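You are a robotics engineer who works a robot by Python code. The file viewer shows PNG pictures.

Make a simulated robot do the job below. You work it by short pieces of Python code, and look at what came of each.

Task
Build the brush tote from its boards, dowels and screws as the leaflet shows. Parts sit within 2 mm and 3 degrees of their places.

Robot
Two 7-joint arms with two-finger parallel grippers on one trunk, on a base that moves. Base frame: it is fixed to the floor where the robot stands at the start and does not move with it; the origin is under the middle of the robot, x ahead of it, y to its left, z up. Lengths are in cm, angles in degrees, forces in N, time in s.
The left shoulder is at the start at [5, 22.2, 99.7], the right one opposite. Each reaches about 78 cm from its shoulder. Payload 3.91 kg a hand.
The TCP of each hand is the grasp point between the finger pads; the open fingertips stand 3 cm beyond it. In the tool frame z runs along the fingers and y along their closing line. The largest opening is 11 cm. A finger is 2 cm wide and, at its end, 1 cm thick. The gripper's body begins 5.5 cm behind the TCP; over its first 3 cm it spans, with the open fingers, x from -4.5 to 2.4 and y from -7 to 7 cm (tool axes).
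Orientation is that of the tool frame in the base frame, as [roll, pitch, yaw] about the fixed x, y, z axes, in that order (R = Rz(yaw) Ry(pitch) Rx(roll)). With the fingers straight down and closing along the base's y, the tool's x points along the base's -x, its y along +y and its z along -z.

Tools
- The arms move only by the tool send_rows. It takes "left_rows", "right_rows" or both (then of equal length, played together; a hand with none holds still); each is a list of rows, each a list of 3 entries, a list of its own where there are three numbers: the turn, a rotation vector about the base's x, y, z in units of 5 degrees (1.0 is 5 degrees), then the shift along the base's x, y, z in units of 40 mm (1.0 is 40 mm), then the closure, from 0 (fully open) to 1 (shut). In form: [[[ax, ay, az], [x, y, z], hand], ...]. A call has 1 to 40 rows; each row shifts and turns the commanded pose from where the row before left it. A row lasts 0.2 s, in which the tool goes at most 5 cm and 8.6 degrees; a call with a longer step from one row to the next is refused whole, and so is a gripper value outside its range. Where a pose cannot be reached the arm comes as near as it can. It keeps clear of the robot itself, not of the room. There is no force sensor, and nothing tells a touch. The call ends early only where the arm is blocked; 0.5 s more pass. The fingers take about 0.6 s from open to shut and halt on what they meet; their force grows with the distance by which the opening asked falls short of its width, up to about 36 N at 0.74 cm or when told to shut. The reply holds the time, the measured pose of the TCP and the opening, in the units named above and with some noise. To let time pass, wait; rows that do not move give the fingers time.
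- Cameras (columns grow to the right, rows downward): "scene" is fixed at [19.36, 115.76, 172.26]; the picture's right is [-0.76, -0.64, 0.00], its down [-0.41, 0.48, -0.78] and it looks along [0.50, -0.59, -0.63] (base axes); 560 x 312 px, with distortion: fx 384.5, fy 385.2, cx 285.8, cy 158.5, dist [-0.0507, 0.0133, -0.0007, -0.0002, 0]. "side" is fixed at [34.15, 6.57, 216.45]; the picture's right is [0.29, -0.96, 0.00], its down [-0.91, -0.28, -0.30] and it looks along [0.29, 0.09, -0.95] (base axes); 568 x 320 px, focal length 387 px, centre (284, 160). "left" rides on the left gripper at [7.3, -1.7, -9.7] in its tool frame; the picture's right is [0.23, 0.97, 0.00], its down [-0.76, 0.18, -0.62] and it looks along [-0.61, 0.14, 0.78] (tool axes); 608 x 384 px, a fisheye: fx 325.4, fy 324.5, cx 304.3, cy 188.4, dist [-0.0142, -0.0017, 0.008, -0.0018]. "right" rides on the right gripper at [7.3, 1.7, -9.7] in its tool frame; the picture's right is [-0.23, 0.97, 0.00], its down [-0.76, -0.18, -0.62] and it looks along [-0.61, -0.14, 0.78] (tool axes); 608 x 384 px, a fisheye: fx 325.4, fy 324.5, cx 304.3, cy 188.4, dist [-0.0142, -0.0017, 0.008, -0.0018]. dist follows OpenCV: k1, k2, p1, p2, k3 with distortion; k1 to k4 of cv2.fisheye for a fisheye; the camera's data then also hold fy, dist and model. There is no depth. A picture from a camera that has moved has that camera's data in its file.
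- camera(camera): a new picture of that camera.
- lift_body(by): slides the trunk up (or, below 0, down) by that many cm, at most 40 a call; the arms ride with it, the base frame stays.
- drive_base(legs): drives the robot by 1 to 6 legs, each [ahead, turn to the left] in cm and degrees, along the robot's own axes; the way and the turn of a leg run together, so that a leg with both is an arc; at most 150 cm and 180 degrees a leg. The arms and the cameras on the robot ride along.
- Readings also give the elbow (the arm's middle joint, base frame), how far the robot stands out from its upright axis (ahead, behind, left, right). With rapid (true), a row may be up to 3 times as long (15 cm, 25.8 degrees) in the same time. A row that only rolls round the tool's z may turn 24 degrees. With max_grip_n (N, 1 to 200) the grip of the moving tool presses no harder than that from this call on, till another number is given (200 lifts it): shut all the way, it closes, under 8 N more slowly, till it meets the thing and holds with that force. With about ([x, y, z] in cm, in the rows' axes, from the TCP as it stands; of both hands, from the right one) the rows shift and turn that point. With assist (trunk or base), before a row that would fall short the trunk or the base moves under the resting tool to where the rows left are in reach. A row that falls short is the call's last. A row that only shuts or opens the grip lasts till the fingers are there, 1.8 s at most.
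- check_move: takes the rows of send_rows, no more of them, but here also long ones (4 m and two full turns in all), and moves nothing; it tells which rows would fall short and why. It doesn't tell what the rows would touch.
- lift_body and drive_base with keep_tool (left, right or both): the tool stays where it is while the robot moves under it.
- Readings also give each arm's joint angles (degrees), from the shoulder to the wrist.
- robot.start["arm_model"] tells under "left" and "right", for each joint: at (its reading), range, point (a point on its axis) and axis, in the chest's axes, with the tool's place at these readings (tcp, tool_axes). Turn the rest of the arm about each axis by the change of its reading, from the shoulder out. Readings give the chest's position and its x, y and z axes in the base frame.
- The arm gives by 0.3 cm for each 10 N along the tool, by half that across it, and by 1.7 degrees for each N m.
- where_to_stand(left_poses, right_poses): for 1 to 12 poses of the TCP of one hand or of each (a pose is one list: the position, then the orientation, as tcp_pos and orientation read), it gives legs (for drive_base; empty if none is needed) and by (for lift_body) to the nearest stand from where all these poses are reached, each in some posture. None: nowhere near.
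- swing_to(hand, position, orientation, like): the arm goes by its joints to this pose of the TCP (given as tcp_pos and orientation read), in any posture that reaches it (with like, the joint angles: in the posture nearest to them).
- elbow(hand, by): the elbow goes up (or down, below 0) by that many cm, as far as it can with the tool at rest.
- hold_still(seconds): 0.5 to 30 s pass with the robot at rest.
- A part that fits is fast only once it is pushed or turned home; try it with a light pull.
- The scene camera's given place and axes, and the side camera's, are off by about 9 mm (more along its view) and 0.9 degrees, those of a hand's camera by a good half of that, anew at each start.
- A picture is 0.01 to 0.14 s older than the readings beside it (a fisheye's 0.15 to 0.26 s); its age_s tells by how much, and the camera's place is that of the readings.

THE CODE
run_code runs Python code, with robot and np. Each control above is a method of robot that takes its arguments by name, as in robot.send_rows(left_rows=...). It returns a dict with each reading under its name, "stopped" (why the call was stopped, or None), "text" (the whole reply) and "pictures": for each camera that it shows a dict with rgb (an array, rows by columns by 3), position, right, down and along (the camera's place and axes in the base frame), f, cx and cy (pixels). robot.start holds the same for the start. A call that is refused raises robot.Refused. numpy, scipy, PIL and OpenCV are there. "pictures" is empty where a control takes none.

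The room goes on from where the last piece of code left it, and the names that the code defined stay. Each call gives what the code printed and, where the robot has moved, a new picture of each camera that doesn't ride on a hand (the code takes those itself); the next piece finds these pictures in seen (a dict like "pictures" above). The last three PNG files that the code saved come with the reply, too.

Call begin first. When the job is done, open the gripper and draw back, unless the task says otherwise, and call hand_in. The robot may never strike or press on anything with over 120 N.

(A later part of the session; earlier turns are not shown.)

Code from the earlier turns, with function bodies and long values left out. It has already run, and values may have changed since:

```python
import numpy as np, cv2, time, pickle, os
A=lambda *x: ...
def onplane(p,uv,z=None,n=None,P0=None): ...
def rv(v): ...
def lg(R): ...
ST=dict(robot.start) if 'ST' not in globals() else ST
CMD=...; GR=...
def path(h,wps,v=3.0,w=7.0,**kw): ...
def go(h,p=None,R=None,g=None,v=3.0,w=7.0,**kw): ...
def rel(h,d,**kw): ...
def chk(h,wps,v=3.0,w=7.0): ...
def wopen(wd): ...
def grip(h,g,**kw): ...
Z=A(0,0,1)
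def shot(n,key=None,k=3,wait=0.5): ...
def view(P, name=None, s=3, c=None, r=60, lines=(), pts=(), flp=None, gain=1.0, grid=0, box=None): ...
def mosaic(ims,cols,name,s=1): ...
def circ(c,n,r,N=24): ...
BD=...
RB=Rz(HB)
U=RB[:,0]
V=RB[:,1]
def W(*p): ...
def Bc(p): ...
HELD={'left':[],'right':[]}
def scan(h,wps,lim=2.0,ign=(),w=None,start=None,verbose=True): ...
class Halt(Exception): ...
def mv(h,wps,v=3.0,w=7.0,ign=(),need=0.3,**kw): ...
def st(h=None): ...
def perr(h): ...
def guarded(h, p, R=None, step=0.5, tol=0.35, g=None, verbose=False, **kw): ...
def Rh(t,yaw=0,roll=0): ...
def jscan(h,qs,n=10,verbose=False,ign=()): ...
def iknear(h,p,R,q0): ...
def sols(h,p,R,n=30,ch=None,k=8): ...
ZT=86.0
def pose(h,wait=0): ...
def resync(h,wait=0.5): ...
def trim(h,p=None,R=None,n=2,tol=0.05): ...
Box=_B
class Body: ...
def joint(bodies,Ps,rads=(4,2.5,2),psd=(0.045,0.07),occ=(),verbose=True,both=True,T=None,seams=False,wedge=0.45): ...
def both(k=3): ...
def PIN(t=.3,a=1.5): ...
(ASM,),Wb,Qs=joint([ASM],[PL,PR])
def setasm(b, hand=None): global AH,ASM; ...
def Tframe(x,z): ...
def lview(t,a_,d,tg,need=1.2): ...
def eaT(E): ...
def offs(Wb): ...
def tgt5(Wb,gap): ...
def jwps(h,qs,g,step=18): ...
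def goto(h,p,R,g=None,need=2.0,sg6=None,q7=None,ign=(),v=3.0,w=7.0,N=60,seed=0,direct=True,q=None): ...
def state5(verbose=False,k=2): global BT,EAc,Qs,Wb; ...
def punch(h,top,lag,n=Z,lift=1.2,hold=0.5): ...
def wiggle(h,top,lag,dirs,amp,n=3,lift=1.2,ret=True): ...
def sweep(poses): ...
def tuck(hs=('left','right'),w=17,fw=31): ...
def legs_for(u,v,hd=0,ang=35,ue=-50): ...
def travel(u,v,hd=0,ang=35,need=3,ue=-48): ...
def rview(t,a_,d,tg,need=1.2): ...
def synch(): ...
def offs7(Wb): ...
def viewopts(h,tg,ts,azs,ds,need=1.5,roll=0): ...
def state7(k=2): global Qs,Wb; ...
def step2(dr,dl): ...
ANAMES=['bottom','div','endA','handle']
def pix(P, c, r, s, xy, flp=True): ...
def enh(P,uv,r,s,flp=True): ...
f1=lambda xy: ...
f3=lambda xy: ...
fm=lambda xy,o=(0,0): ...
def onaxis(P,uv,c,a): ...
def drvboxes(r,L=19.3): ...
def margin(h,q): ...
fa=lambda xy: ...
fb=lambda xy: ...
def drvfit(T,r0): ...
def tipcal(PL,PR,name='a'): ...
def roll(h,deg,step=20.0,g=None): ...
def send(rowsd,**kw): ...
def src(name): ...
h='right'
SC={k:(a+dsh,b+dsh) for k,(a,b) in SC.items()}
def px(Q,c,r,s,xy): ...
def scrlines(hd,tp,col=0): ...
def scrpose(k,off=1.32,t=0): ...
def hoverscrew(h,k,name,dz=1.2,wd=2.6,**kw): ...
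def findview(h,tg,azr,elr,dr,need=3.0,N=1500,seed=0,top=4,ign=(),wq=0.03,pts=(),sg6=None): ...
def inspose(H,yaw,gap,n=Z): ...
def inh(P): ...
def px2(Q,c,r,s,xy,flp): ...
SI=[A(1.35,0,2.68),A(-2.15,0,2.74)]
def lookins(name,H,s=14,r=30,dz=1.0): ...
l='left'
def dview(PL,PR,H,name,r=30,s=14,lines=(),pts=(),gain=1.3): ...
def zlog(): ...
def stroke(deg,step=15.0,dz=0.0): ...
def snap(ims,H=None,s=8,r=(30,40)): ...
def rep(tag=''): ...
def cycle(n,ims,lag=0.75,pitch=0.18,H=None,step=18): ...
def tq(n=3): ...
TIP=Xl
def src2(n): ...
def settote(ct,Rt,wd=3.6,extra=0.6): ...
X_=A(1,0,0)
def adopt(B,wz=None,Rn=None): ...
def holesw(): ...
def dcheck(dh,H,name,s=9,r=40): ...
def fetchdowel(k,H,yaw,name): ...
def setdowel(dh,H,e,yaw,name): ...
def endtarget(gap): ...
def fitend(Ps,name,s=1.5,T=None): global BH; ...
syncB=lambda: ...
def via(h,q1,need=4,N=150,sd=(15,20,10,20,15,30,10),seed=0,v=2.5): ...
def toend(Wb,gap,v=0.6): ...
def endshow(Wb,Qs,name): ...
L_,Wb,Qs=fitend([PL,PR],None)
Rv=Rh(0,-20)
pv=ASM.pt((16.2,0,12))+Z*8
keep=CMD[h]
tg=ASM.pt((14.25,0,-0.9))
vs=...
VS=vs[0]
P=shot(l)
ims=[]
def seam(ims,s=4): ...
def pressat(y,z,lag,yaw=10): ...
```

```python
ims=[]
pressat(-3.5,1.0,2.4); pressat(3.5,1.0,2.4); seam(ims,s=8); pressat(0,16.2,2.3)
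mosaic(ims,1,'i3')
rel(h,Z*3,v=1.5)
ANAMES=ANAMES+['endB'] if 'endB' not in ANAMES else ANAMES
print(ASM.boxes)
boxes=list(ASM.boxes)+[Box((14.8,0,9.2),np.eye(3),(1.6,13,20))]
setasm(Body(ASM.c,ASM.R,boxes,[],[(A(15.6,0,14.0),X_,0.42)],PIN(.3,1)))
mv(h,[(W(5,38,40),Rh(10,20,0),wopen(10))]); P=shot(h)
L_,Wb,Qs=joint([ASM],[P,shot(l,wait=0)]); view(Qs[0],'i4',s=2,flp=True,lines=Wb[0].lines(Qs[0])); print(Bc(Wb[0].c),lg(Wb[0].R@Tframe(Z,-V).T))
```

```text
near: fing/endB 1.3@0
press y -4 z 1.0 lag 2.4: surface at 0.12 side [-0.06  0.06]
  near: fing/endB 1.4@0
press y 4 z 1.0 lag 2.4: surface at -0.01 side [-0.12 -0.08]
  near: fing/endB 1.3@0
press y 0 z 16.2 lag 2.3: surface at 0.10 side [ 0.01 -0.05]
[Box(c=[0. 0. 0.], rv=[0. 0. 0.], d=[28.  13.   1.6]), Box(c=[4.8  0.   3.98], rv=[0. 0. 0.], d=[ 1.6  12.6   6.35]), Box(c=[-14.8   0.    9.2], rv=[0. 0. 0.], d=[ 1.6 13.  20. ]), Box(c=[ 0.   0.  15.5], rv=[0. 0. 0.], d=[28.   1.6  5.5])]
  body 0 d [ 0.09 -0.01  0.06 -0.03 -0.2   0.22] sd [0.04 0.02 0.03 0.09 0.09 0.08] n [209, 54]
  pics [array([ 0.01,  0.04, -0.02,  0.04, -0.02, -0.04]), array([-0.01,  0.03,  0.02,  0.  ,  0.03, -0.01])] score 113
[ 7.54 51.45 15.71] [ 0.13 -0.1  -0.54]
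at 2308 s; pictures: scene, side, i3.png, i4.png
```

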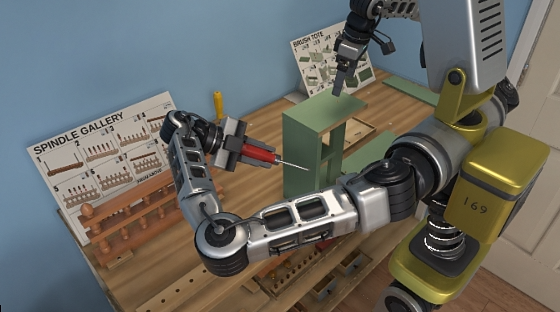

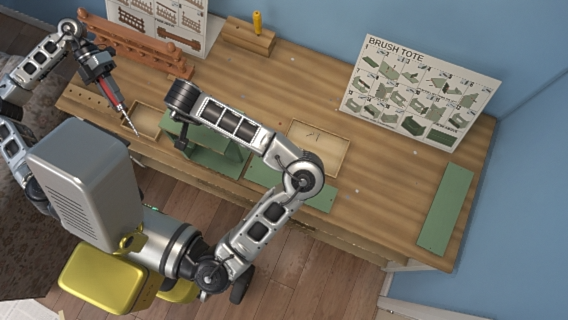

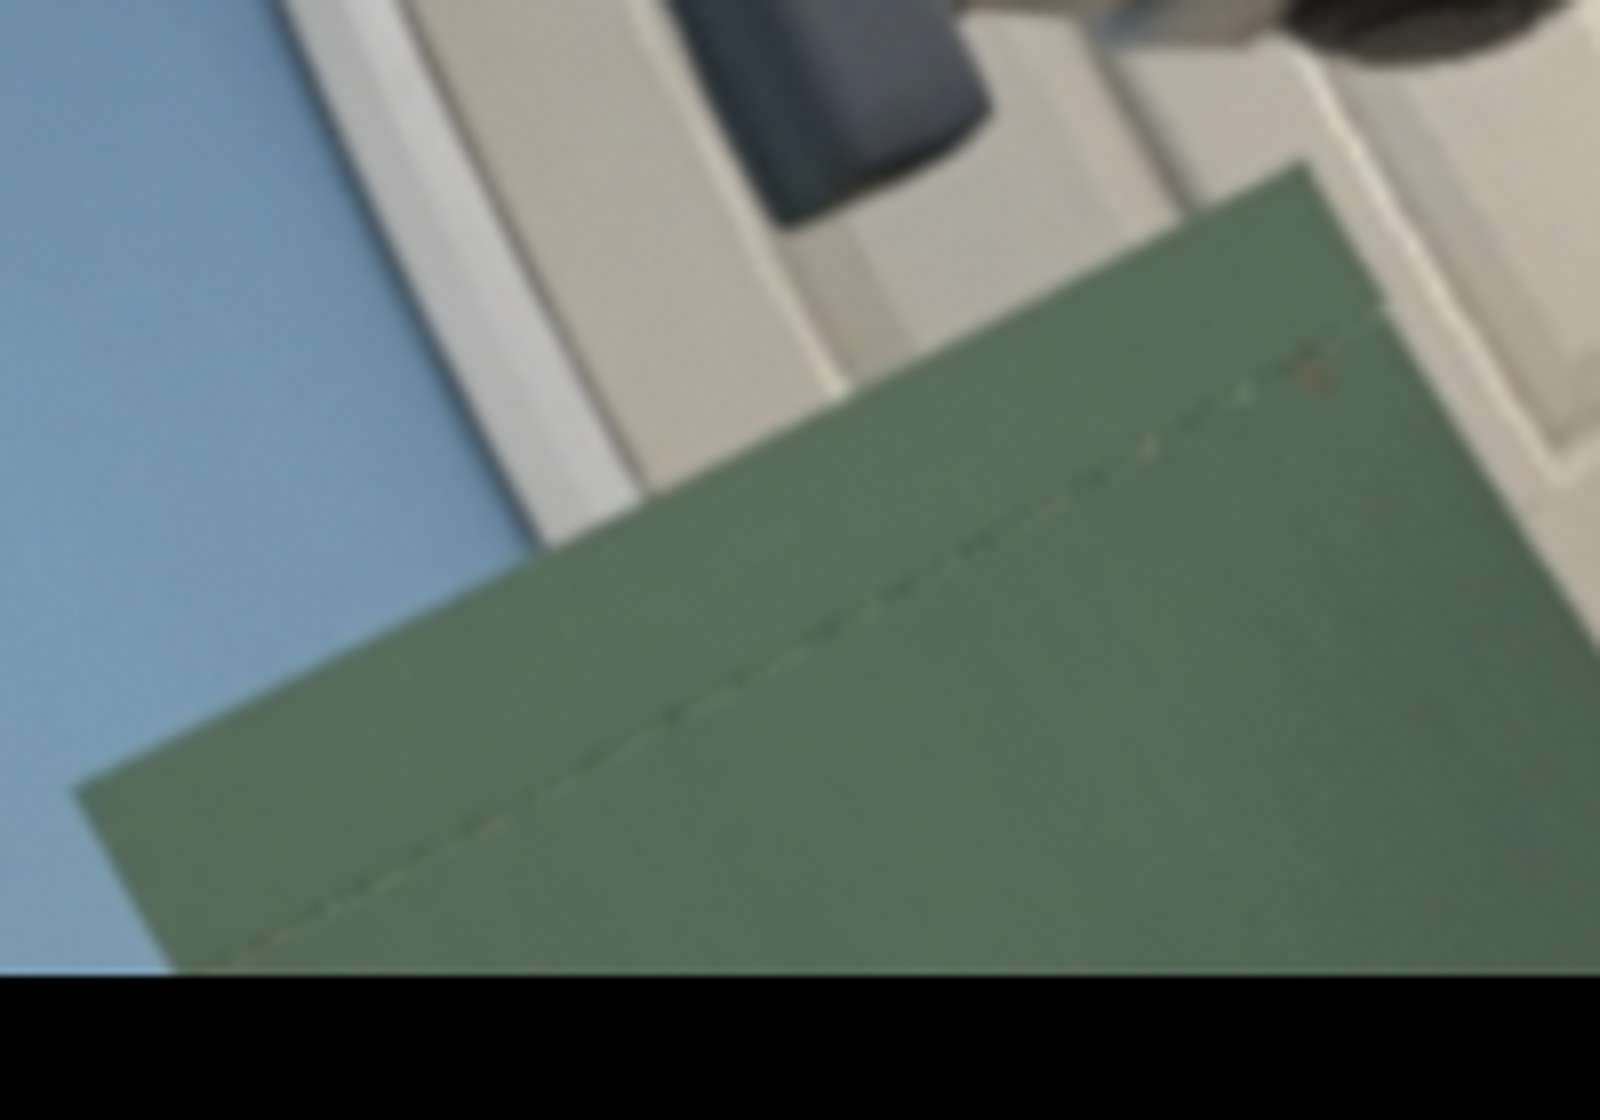

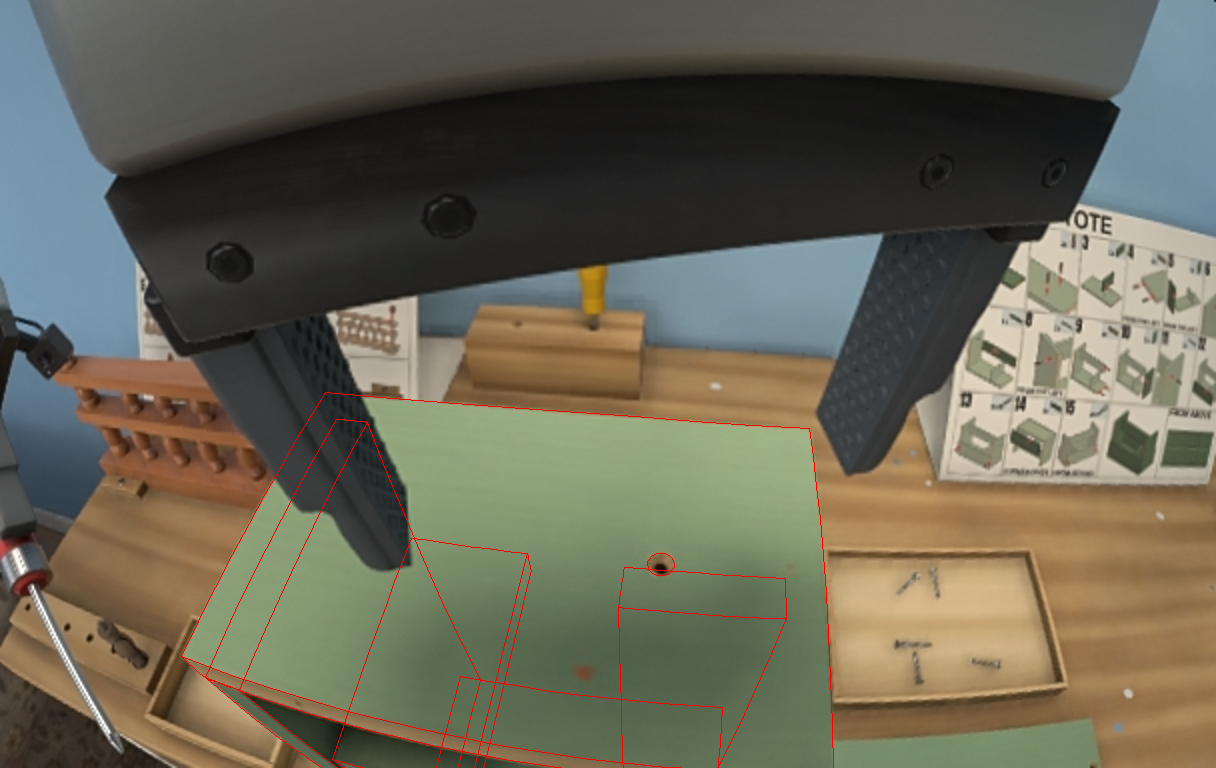

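```python
adopt(Wb[0],15.62,Tframe(Z,-V)); SC.pop('s3',None)
mv(h,[(W(12,22,40),Rh(5,0),wopen(3)),(W(18,16,15),Rh(0,0),None)],need=3); st(h)
P=hoverscrew(h,'s2','i5')
```

```text
right B [18.09 16.06 15.02] w 3.06 q [  92.   48. -101.   90.  -89.   80. -139.] el [-5. -1. 39.] err [0.09 0.06 0.02] [-0.1 -0.3  0.1]
  near: fing/table 1.7@1
at 2315 s; pictures: scene, side, i5.png
```

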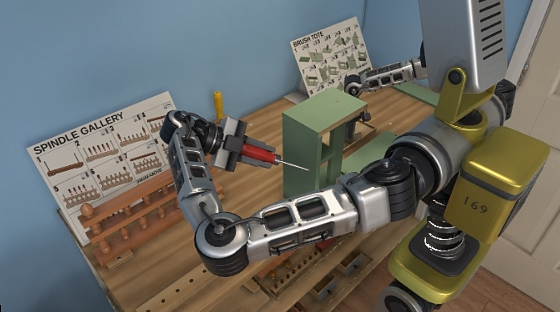

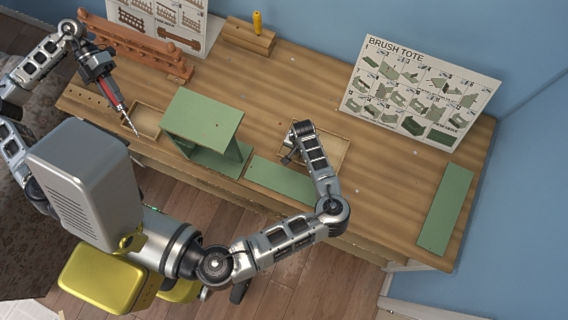

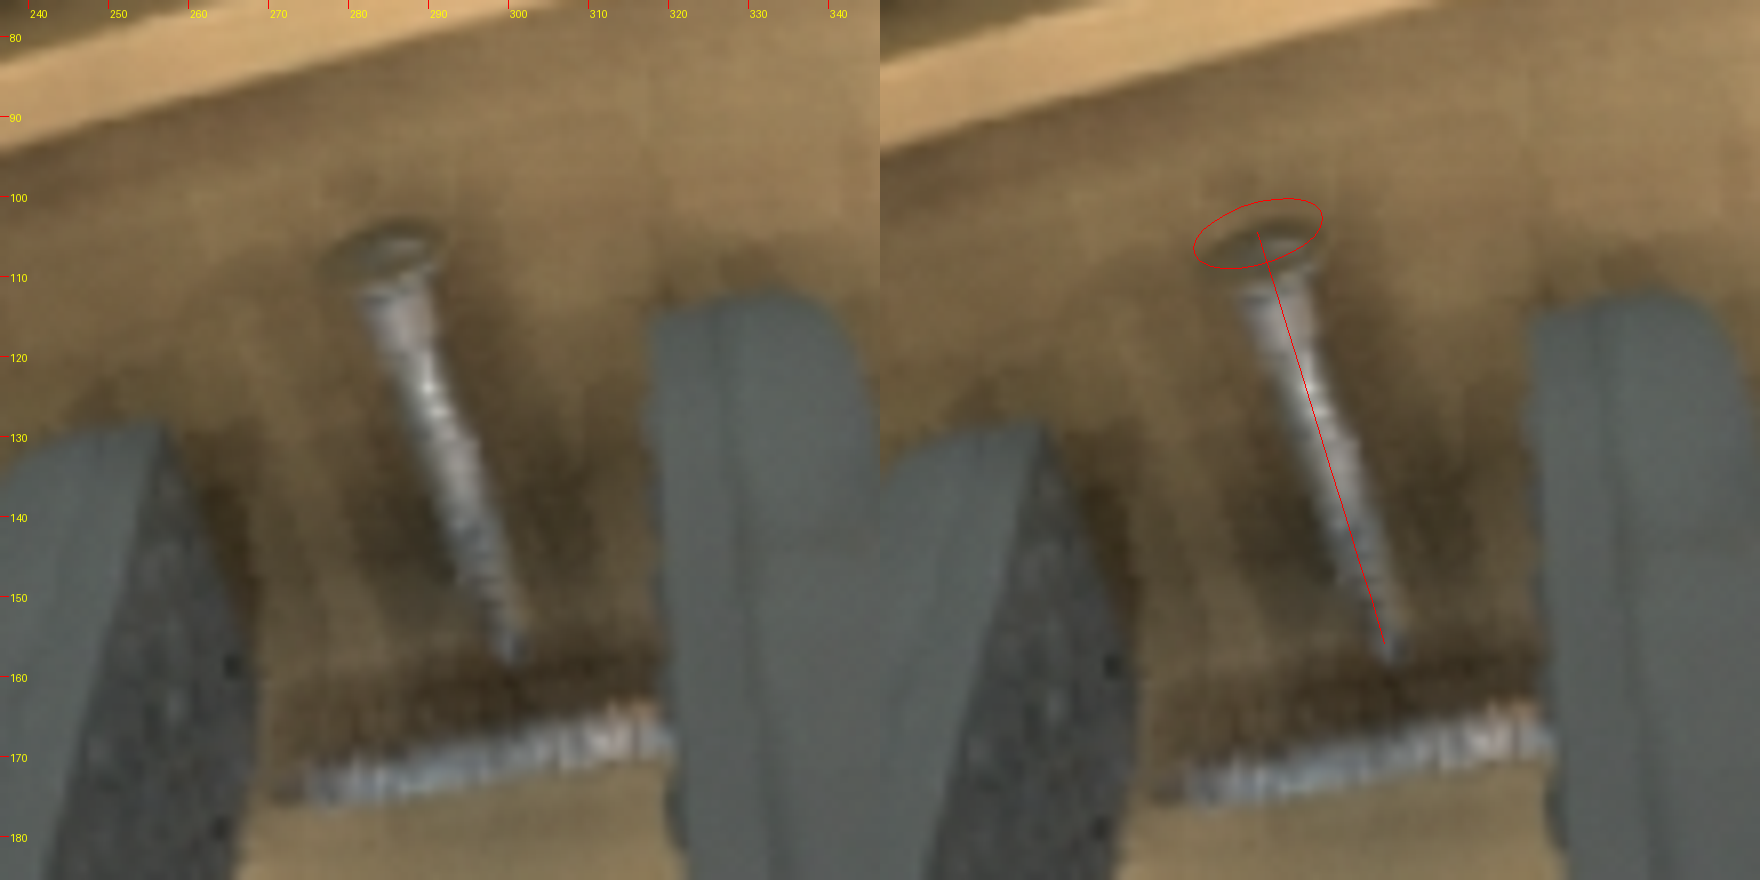

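```python
open('lib36.py','w').write('''
def reobs(k,P,a,b):
    hd,tp=SC[k]; c=(hd+tp)/2
    H=onplane(P,px(P,c,55,8,a),z=ZT+0.98)[0]; T=onplane(P,px(P,c,55,8,b),z=ZT+0.72)[0]; print(k,'moved',(H-hd)@RB,(T-tp)@RB,'len %.2f'%np.linalg.norm(H-T)); SC[k]=(H,T)
def grabscrew(h,k,name,wd=1.1,off=1.32,up=2.0):
    global SI
    p,R=scrpose(k,off); p[2]=ZT+3.6
    go(h,p+Z*1.0,R,g=wopen(wd),v=0.5); go(h,p+Z*0.3,R,v=0.5); trim(h,p+Z*0.3,R,n=1)
    ok=guarded(h,p-Z*0.3,R,step=0.1,tol=0.12,verbose=True); T=pose(h,0.5); print('touch at',Bc(T[0]),'want',Bc(p))
    if ok or abs(T[0][2]-p[2])>0.17: raise Halt('floor?')
    lag=T[0][2]-CMD[h][0][2]; rel(h,Z*min(max(lag-0.03,0.08),0.2),v=0.5)
    grip(h,wopen(0.7)); grip(h,1.0,max_grip_n=20); T=pose(h,0.5); print('w',ST[h+'_grip_width'],Bc(T[0]))
    SI=[T[1].T@(x-T[0]) for x in SC[k]]
    for x in SI: x[1]=0
    rel(h,Z*up,v=0.7); P=shot(h); print('w',ST[h+'_grip_width'],SI)
    view(P,name,8,c=inh(P)[0],r=50,flp=False,gain=1.5,lines=scrlines(*inh(P))[:1]); return P
''')
exec(open('lib36.py').read())
reobs('s2',P,(385,252),(515,665))
grabscrew(h,'s2','i6',up=1.0)
d=-V*3.3; rel(h,d,v=1); rel(h,-Z*0.9,v=0.5); grip(h,wopen(0.8),max_grip_n=200); grip(h,wopen(1.3)); rel(h,Z*3,v=1); SC['s2']=tuple(x+d for x in SC['s2'])
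P=hoverscrew(h,'s1','i7')
```

```text
s2 moved [0.08 0.02 0.1 ] [0.09 0.05 0.14] len 3.08
  contact: step 6/6 lag [0.03, -0.09, 0.01, 0.02, 0.12, 0.22]
touch at [17.66 15.93  3.65] want [17.69 15.89  3.6 ]
w 0.3 [17.69 15.82  3.56]
w 0.3 [array([1.32, 0.  , 2.58]), array([-1.74,  0.  ,  2.85])]
  near: fing/table 1.7@1
at 2333 s; pictures: scene, side, i6.png, i7.png
```

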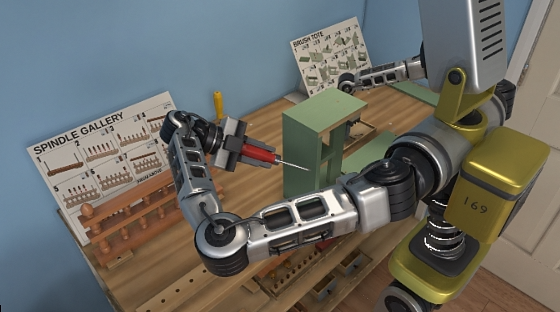

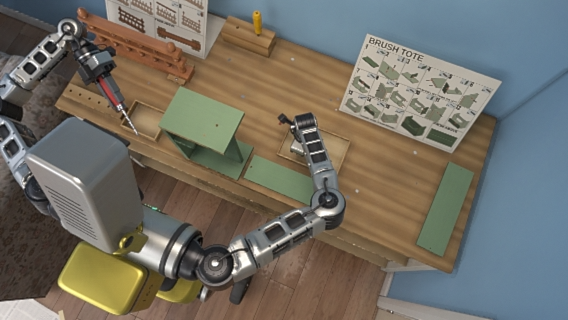

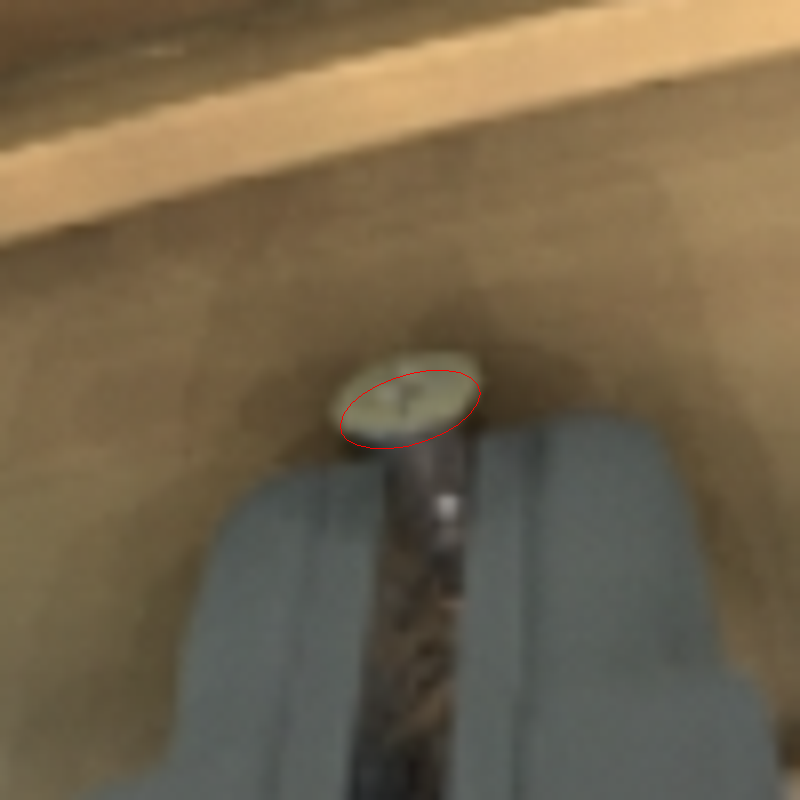

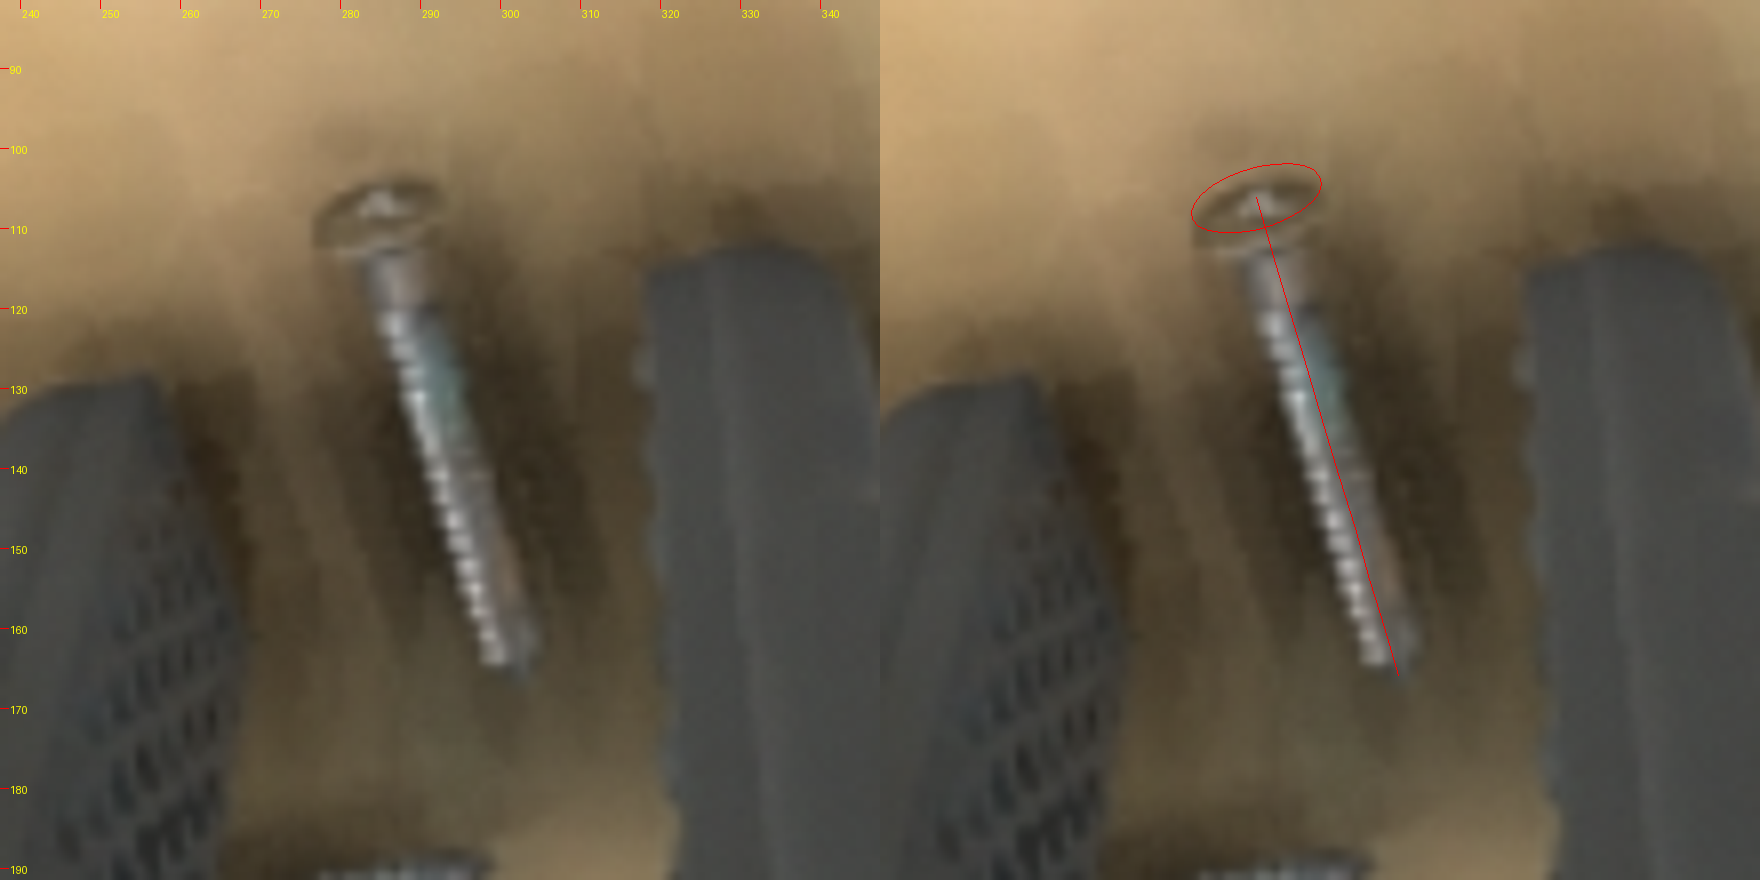

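```python
reobs('s1',P,(378,214),(523,683))
P=grabscrew(h,'s1','i8'); SC.pop('s1')
SI=[A(1.35,0,2.68),A(-2.15,0,2.76)]
HS=ASM.pt((15.6,0,14.0)); ph,Ri=inspose(HS,90,1.0)
mv(h,[(CMD[h][0]+Z*12,CMD[h][1],None),(ph-V*14+Z*2+U*5,Ri,None),(ph+Z*1.5,Ri,None)],ign=('tray',),v=2.5,w=6); st(h)
vs=findview('left',HS+Z*0.8,(-175,-125),(12,35),(14,25),pts=[HS+Z*0.1],need=5,N=5000,M=40,top=3)
vs2=findview('left',HS+Z*0.8,(-60,-15),(12,35),(14,25),pts=[HS+Z*0.1],need=5,N=5000,M=40,top=3)
```

```text
s1 moved [ 0.   -0.06  0.1 ] [0.04 0.03 0.14] len 3.52
  contact: step 5/6 lag [-0.02, -0.08, -0.01, 0.06, 0.16]
touch at [19.98 16.2   3.64] want [19.9  16.18  3.6 ]
w 0.29 [19.95 16.21  3.66]
w 0.29 [array([1.3 , 0.  , 2.67]), array([-2.21,  0.  ,  2.94])]
right B [ 7.32 34.77 35.92] w 0.29 q [ 73.  63. -73. 118. -15.  37. -80.] el [-11.  -6.  34.] err [-0.08  0.03 -0.01] [ 0.  -0.  -0.3]
  cost 27.3 [ 9.8 49.3 43.3] z [-0.44 -0.9   0.04] q [ 70.  41. -51.  90. -21.  76.  10.] az,el,d [-129.   29.   24.] cl 6.0
  cost 28.0 [18.2 45.4 43.1] z [-0.41 -0.91 -0.01] q [ 81.  26. -60.  63. -23.  83.  50.] az,el,d [-145.   14.   24.] cl 5.3
  cost 28.2 [19.7 41.7 39.7] z [-0.   -0.95 -0.3 ] q [ 83.  33. -65.  84. -48.  56.  61.] az,el,d [-144.   16.   24.] cl 5.3
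  cost 33.5 [-6.9 45.5 38.5] z [ 0.2  -0.23 -0.95] q [118.  29. -68. 131. -64.  89. 158.] az,el,d [-53.  34.  25.] cl 5.4
at 2349 s; pictures: scene, side, i8.png
```

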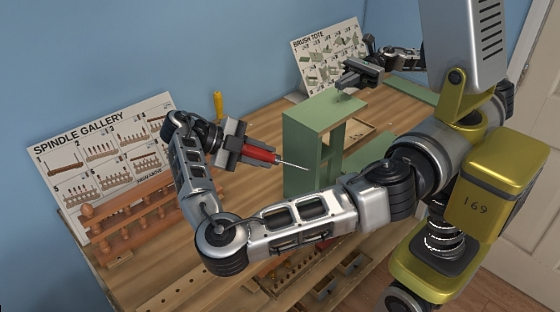

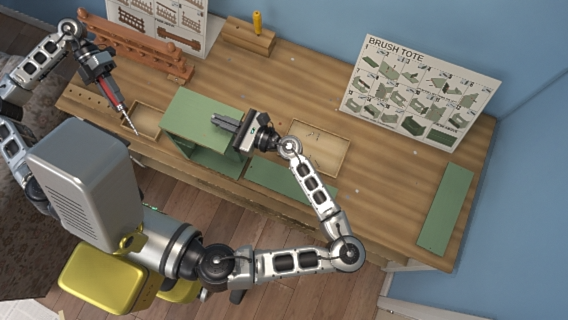

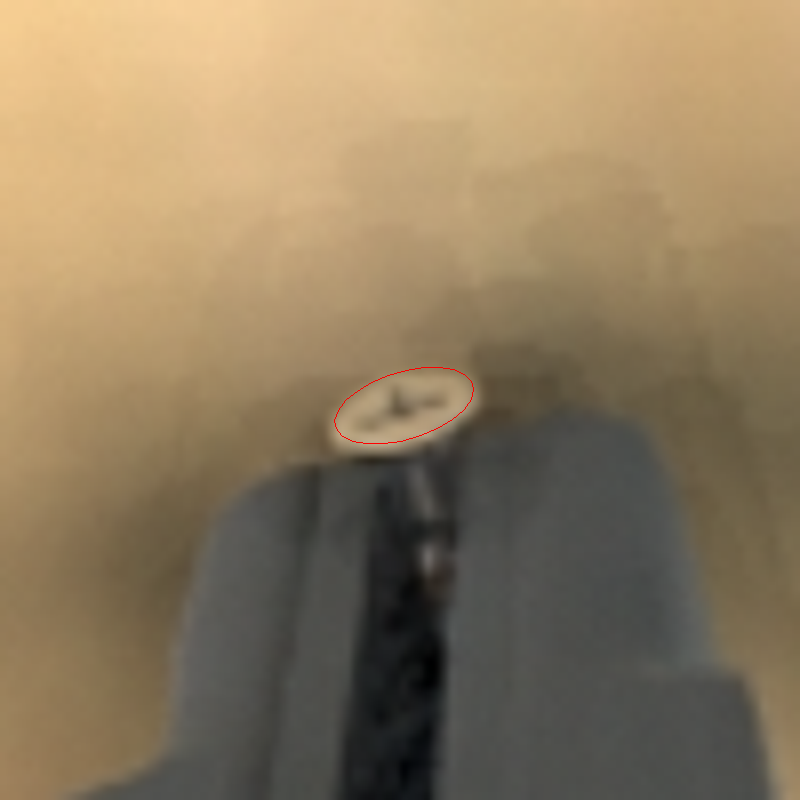

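```python
def toview(x,need=4,hand='left'):
    try: goto(hand,x[1],x[2],need=need,v=2.5,sg6=np.sign(x[3][5]))
    except Halt as ex: print(ex); via(hand,x[3],need=need); go(hand,x[1],x[2],v=1)
    st(hand)
toview(vs[2])
mv(h,[(ph,Ri,None)],v=1,need=1); trim(h,ph,Ri,n=1)
def lookins(name,H,s=12,r=35,dz=1.6,n=Z):
    PL=shot('left'); T=pose('right'); Sw=[T[0]+T[1]@x for x in SI]; f=PL['down'][2]>0; lookins.c=(H+Z*dz,r,s,f); lookins.T=T
    mosaic([view(PL,None,s,c=H+Z*dz,r=r,flp=f,gain=1.5),view(PL,None,s,c=H+Z*dz,r=r,flp=f,gain=1.5,lines=scrlines(*Sw)+[(circ(H,n,0.42),1)])],2,name); return PL
PL=lookins('i9',HS,dz=2.0)
```

```text
left B [19.68 41.6  39.81] w 2.67 q [ 81.  32. -61.  84. -52.  58.  63.] el [ 0. 78. 35.] err [-0.04 -0.06  0.11] [ 0.1  0.  -0. ]
at 2357 s; pictures: scene, side, i9.png
```

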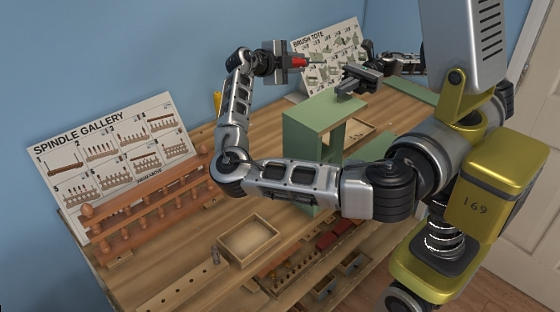

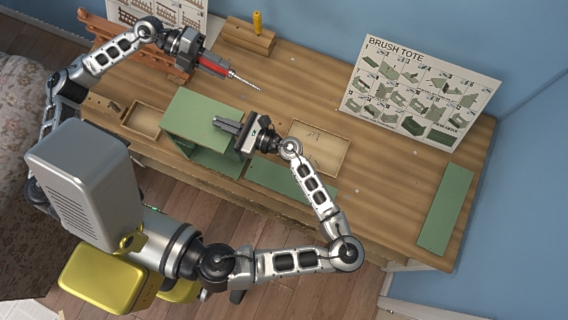

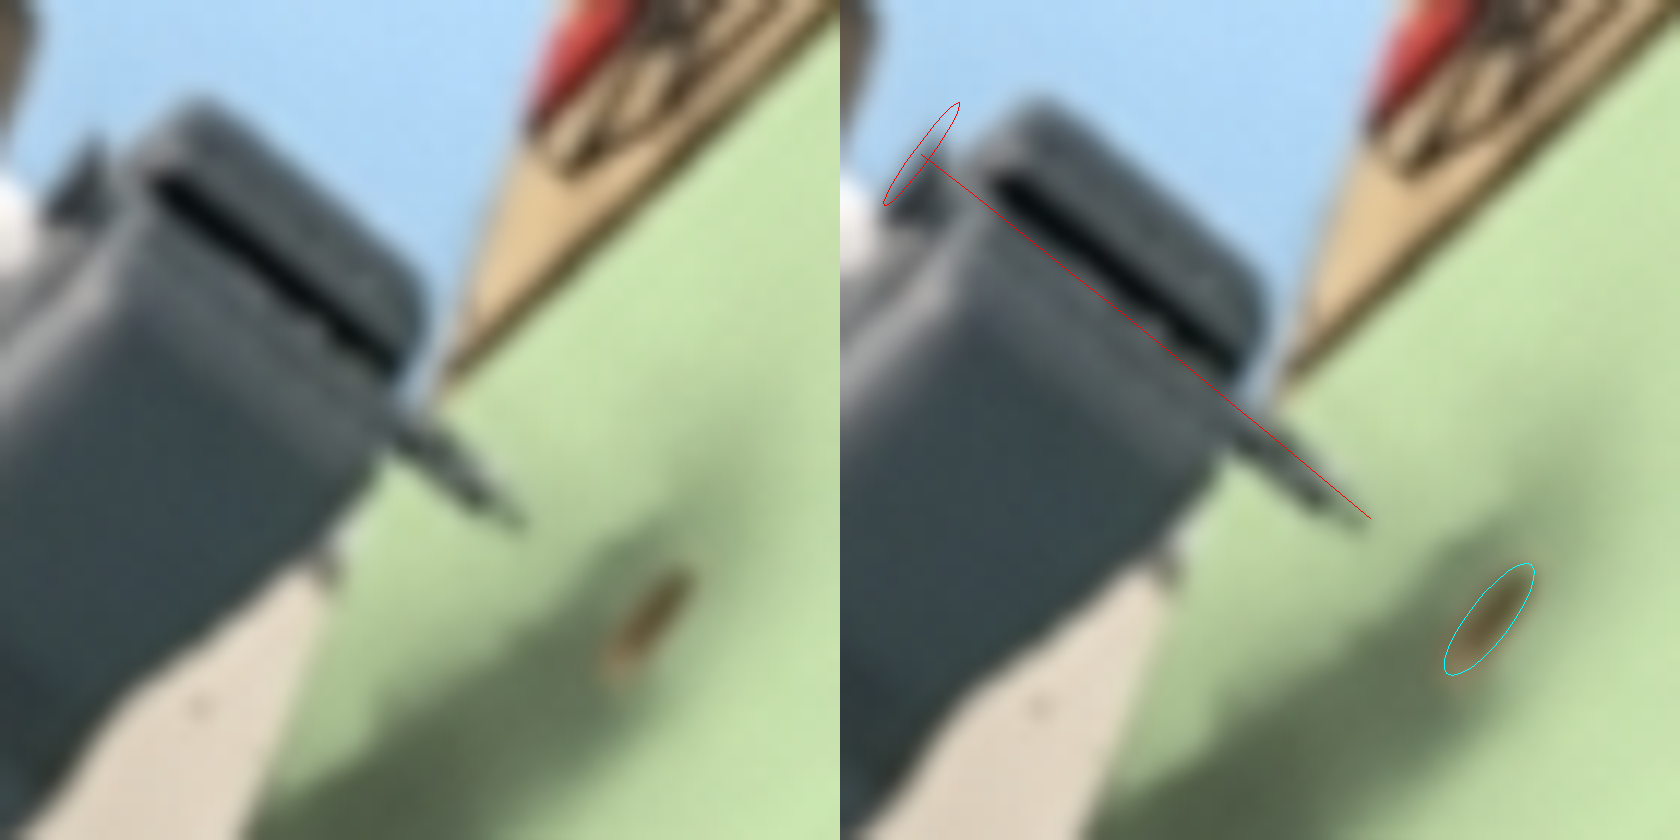

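```python
def insert(H,yaw,depth,dl=A(0,0,0),name='a'):
    p1,Ri=inspose(H+dl,yaw,0.2); go(h,p1,Ri,v=0.5); trim(h,p1,Ri,n=1)
    p2,_=inspose(H+dl,yaw,-depth); e0=perr(h)
    ok=guarded(h,p2,Ri,step=0.18,tol=0.16,verbose=True); print(ok,(perr(h)-e0)@RB)
    return ok,lookins(name,H,dz=1.0)
ok,PL=insert(HS,90,0.9,name='j1'); P=shot(h,wait=0); view(P,'j2',s=8,c=inh(P)[0],r=50,flp=False,lines=scrlines(*inh(P))[:1])
```

```text
lag [-0.03, 0.14, 0.0, 0.05, 0.06, 0.08, 0.01]
True [ 0.05 -0.02  0.01]
at 2363 s; pictures: scene, side, j1.png, j2.png
```

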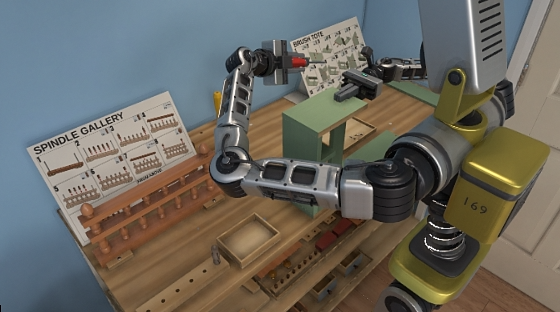

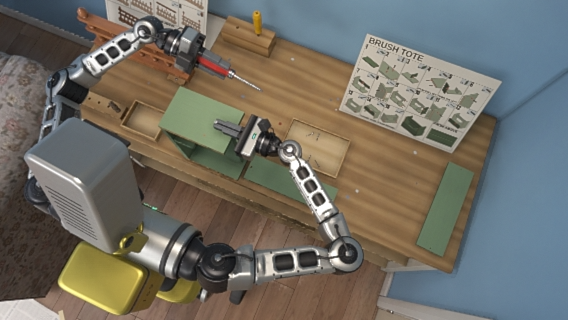

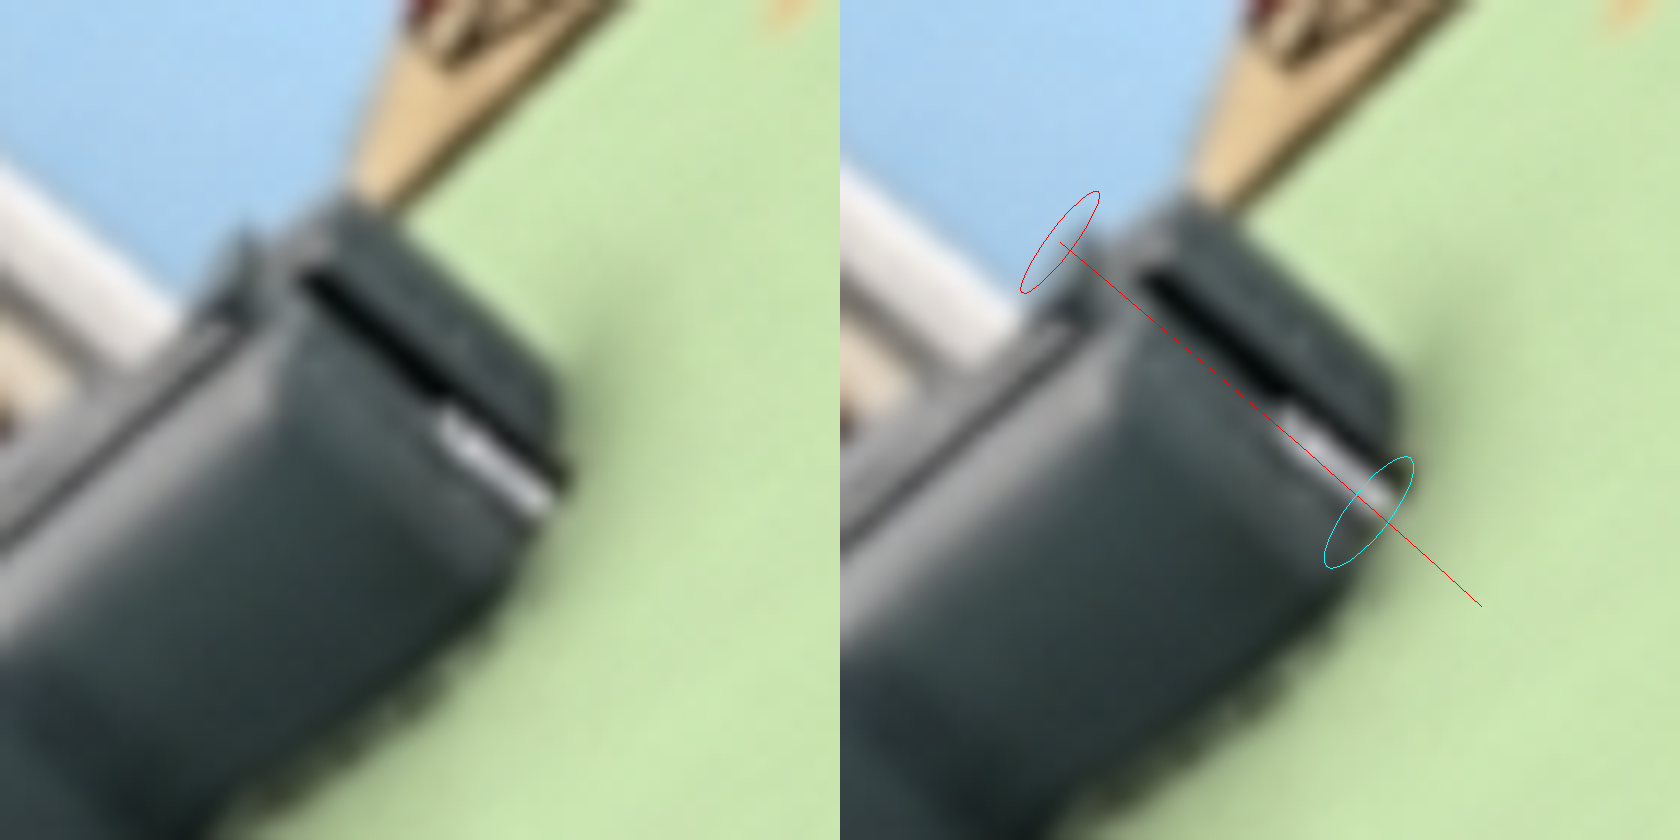

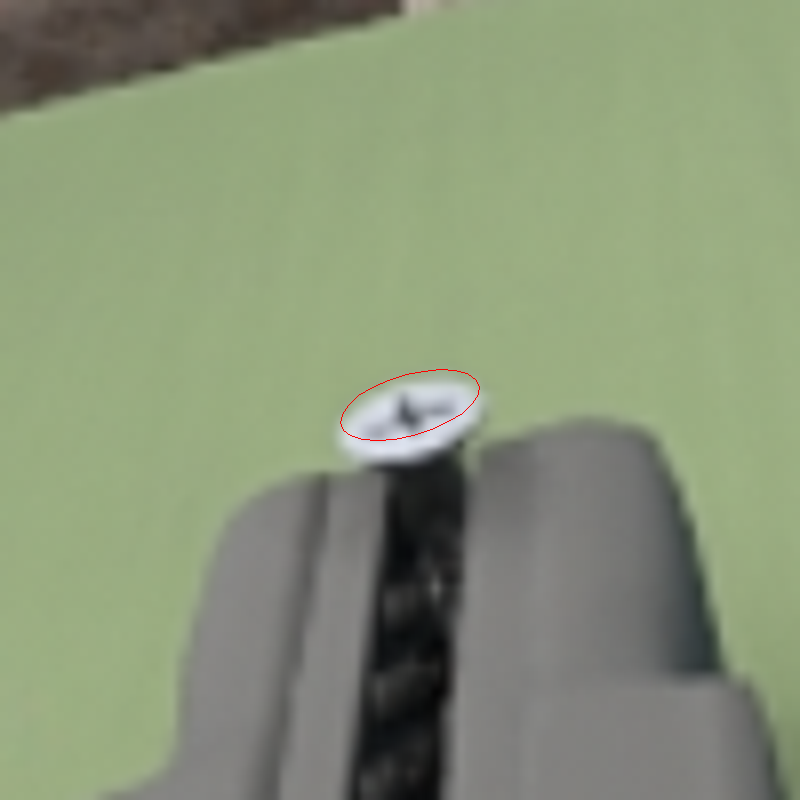

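```python
grip(h,wopen(1.4),max_grip_n=200); go(h,CMD[h][0]-V*2.0+Z*0.5,Ri,g=wopen(4.5),v=1)
PL,PR=both(); f=PL['down'][2]>0; ln=scrlines(HS+Z*1.7,HS)+[(circ(HS,Z,0.42),1)]
mosaic([view(PL,None,12,c=HS+Z,r=30,flp=f,gain=1.3,lines=ln),view(PR,None,12,c=HS+Z,r=30,flp=False,gain=1.1,lines=ln)],2,'j3')
Rg=np.array([ASM.R[:,0],np.cross(-ASM.R[:,2],ASM.R[:,0]),-ASM.R[:,2]]).T; pg=ASM.pt((12.3,0,14.8))
mv(h,[(CMD[h][0]-V*4.5,Ri,wopen(3.6)),(pg-V*8.5,Rg,None),(pg,Rg,None)],v=1.5); trim(h,pg,Rg,n=1)
e0=perr(h); grip(h,wopen(2.3)); grip(h,1.0,max_grip_n=12); grip(h,1.0,max_grip_n=200); print(ST['right_grip_width'],(perr(h)-e0)@RB)
P=shot(h); view(P,'j4',s=2,flp=False,lines=ASM.lines(P)+scrlines(HS+Z*1.7,HS,1))
```

```text
near: fing/endB 0.7@2, fing/handle 0.9@2, body/endB 1.1@2
1.59 [-0.03 -0.    0.02]
at 2372 s; pictures: scene, side, j3.png, j4.png
```

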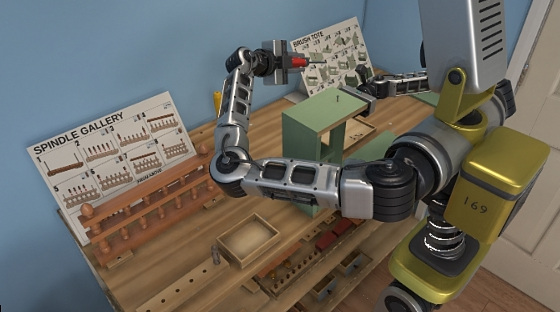

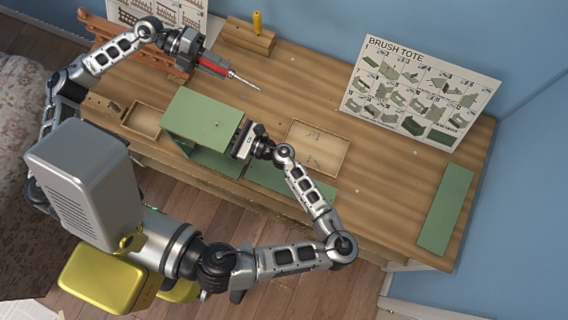

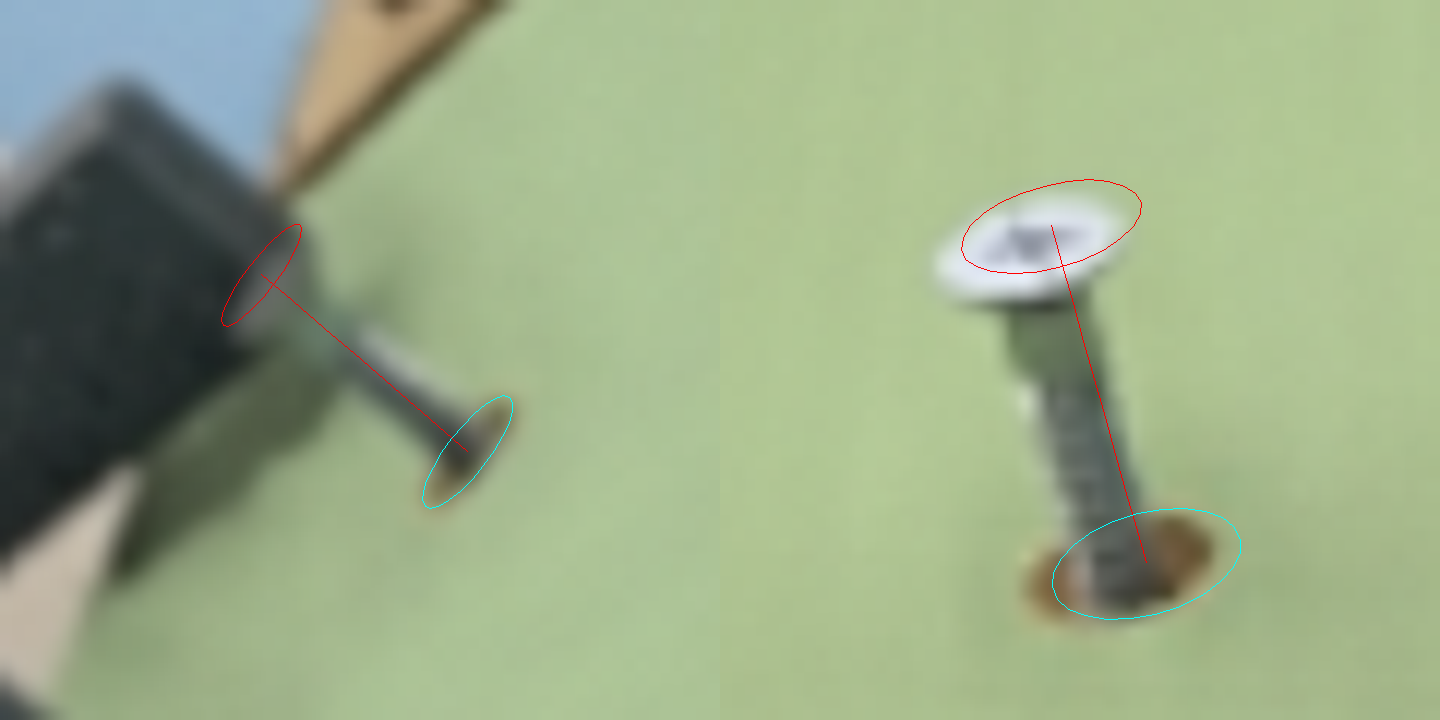

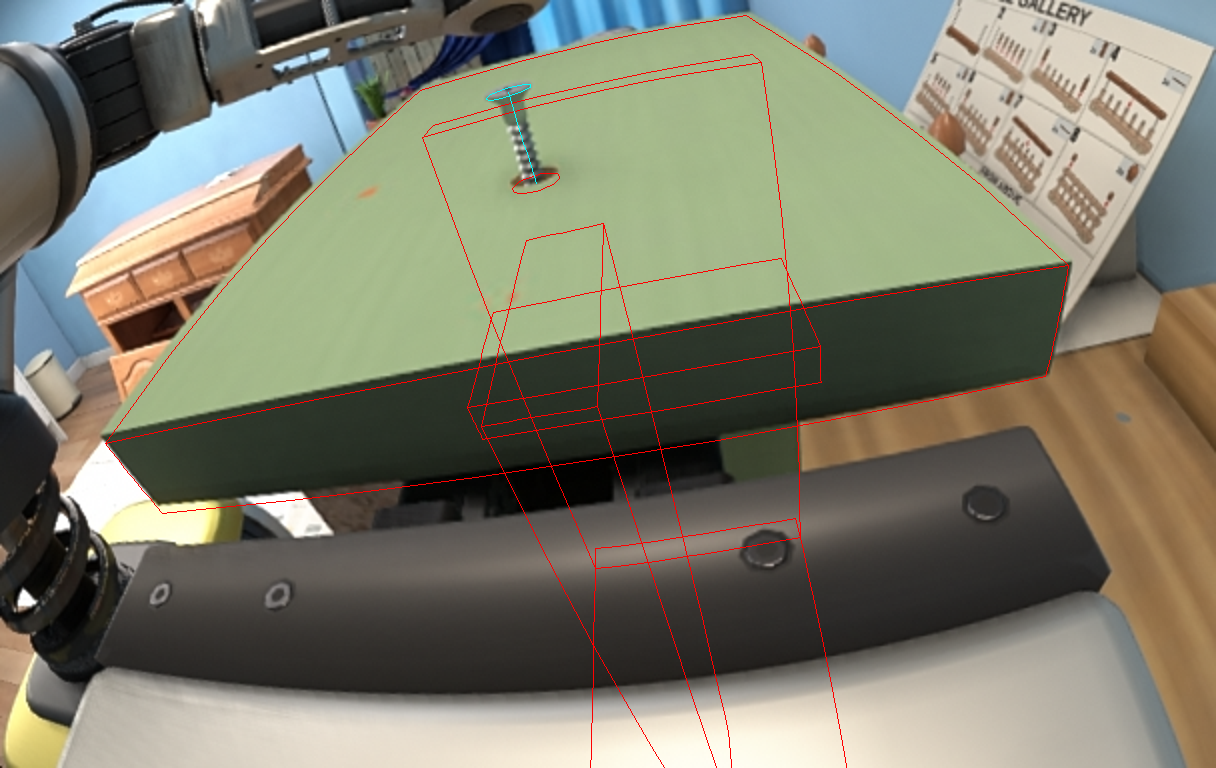

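```python
HEAD=HS+Z*1.7
def drvpose(HEAD,q7=145,seed=(143,27,-133,66,-45,99,150)):
    yaw=-54.0; q=A(seed)
    for i in range(3):
        Rd=Rh(0,yaw); q=iknear(l,HEAD+Z*2-Rd@TIP,Rd,q); yaw+=q7-q[6]; q[6]=q7
    Rd=Rh(0,yaw); return Rd,iknear(l,HEAD+Z*2-Rd@TIP,Rd,q)
Rd,q=drvpose(HEAD); print(q.round(0)); pd=HEAD-Rd@TIP
L=sols(l,pd+Z*2,Rd,k=4); print(jscan(l,[q]))
```

```text
[ 158.  -10. -136.   65.   -8.   92.  145.]
   12 [ 145.   -2. -113.   65.  -31.   97.  160.] [-8. 61. 62.]
   10 [ 144.   -1. -111.   65.  -33.   98.  161.] [-8. 62. 62.]
   2 [133.   1. -93.  65. -49. 105. 170.] [-4. 63. 59.]
   2 [ 124.    0.  -78.   65.  118. -113.   -4.] [-1. 62. 55.]
(np.float64(-1.5), ('held:drvS', 'other4'))
at 2372 s; pictures: none, as the robot has not moved
```

```python
Rd=Rh(0,-62); pd=HEAD-Rd@TIP
Rm=rv(lg(Rd@CMD[l][1].T)*0.5)@CMD[l][1]
wps=[(W(19,50,46),Rm,None),(pd+Z*2.5+V*9+U*4,Rd,None),(pd+Z*2.0,Rd,None)]
print(chk(l,wps),scan(l,wps))
```

```text
every row is in reach 3.4545291115341117
at 2372 s; pictures: scene, side
```

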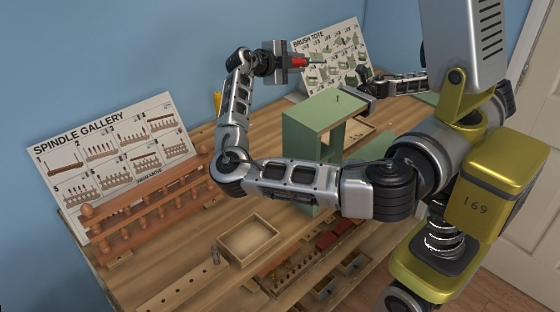

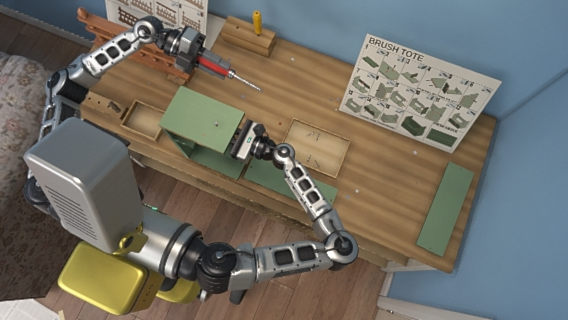

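```python
path(l,wps,v=2.2,w=6); st(l)
print(robot.check_move(left_rows=[[[0,0,-20/5],[0,0,0],GR[l]] for i in range(14)])['text'])
go(l,pd+Z*0.7,Rd,v=1); trim(l,pd+Z*0.7,Rd,n=1)
PL,PR=both(); tp=PL['tool'][0]+PL['tool'][1]@TIP
dview(PL,PR,HEAD+Z*0.3,'j5',pts=[tp,HEAD]); st(l)
```

```text
left B [ 7.13 37.47 48.68] w 2.67 q [ 150.   -4. -120.   65.  -24.   95.  173.] el [-10.  60.  64.] err [-0.14 -0.06  0.31] [0.2 0.1 0.1]
every row is in reach
left B [ 7.27 37.45 47.19] w 2.67 q [ 150.   -3. -121.   68.  -24.   92.  173.] el [-10.  61.  63.] err [ 0.   -0.08  0.12] [-0.2 -0.3  0.1]
at 2380 s; pictures: scene, side, j5.png
```

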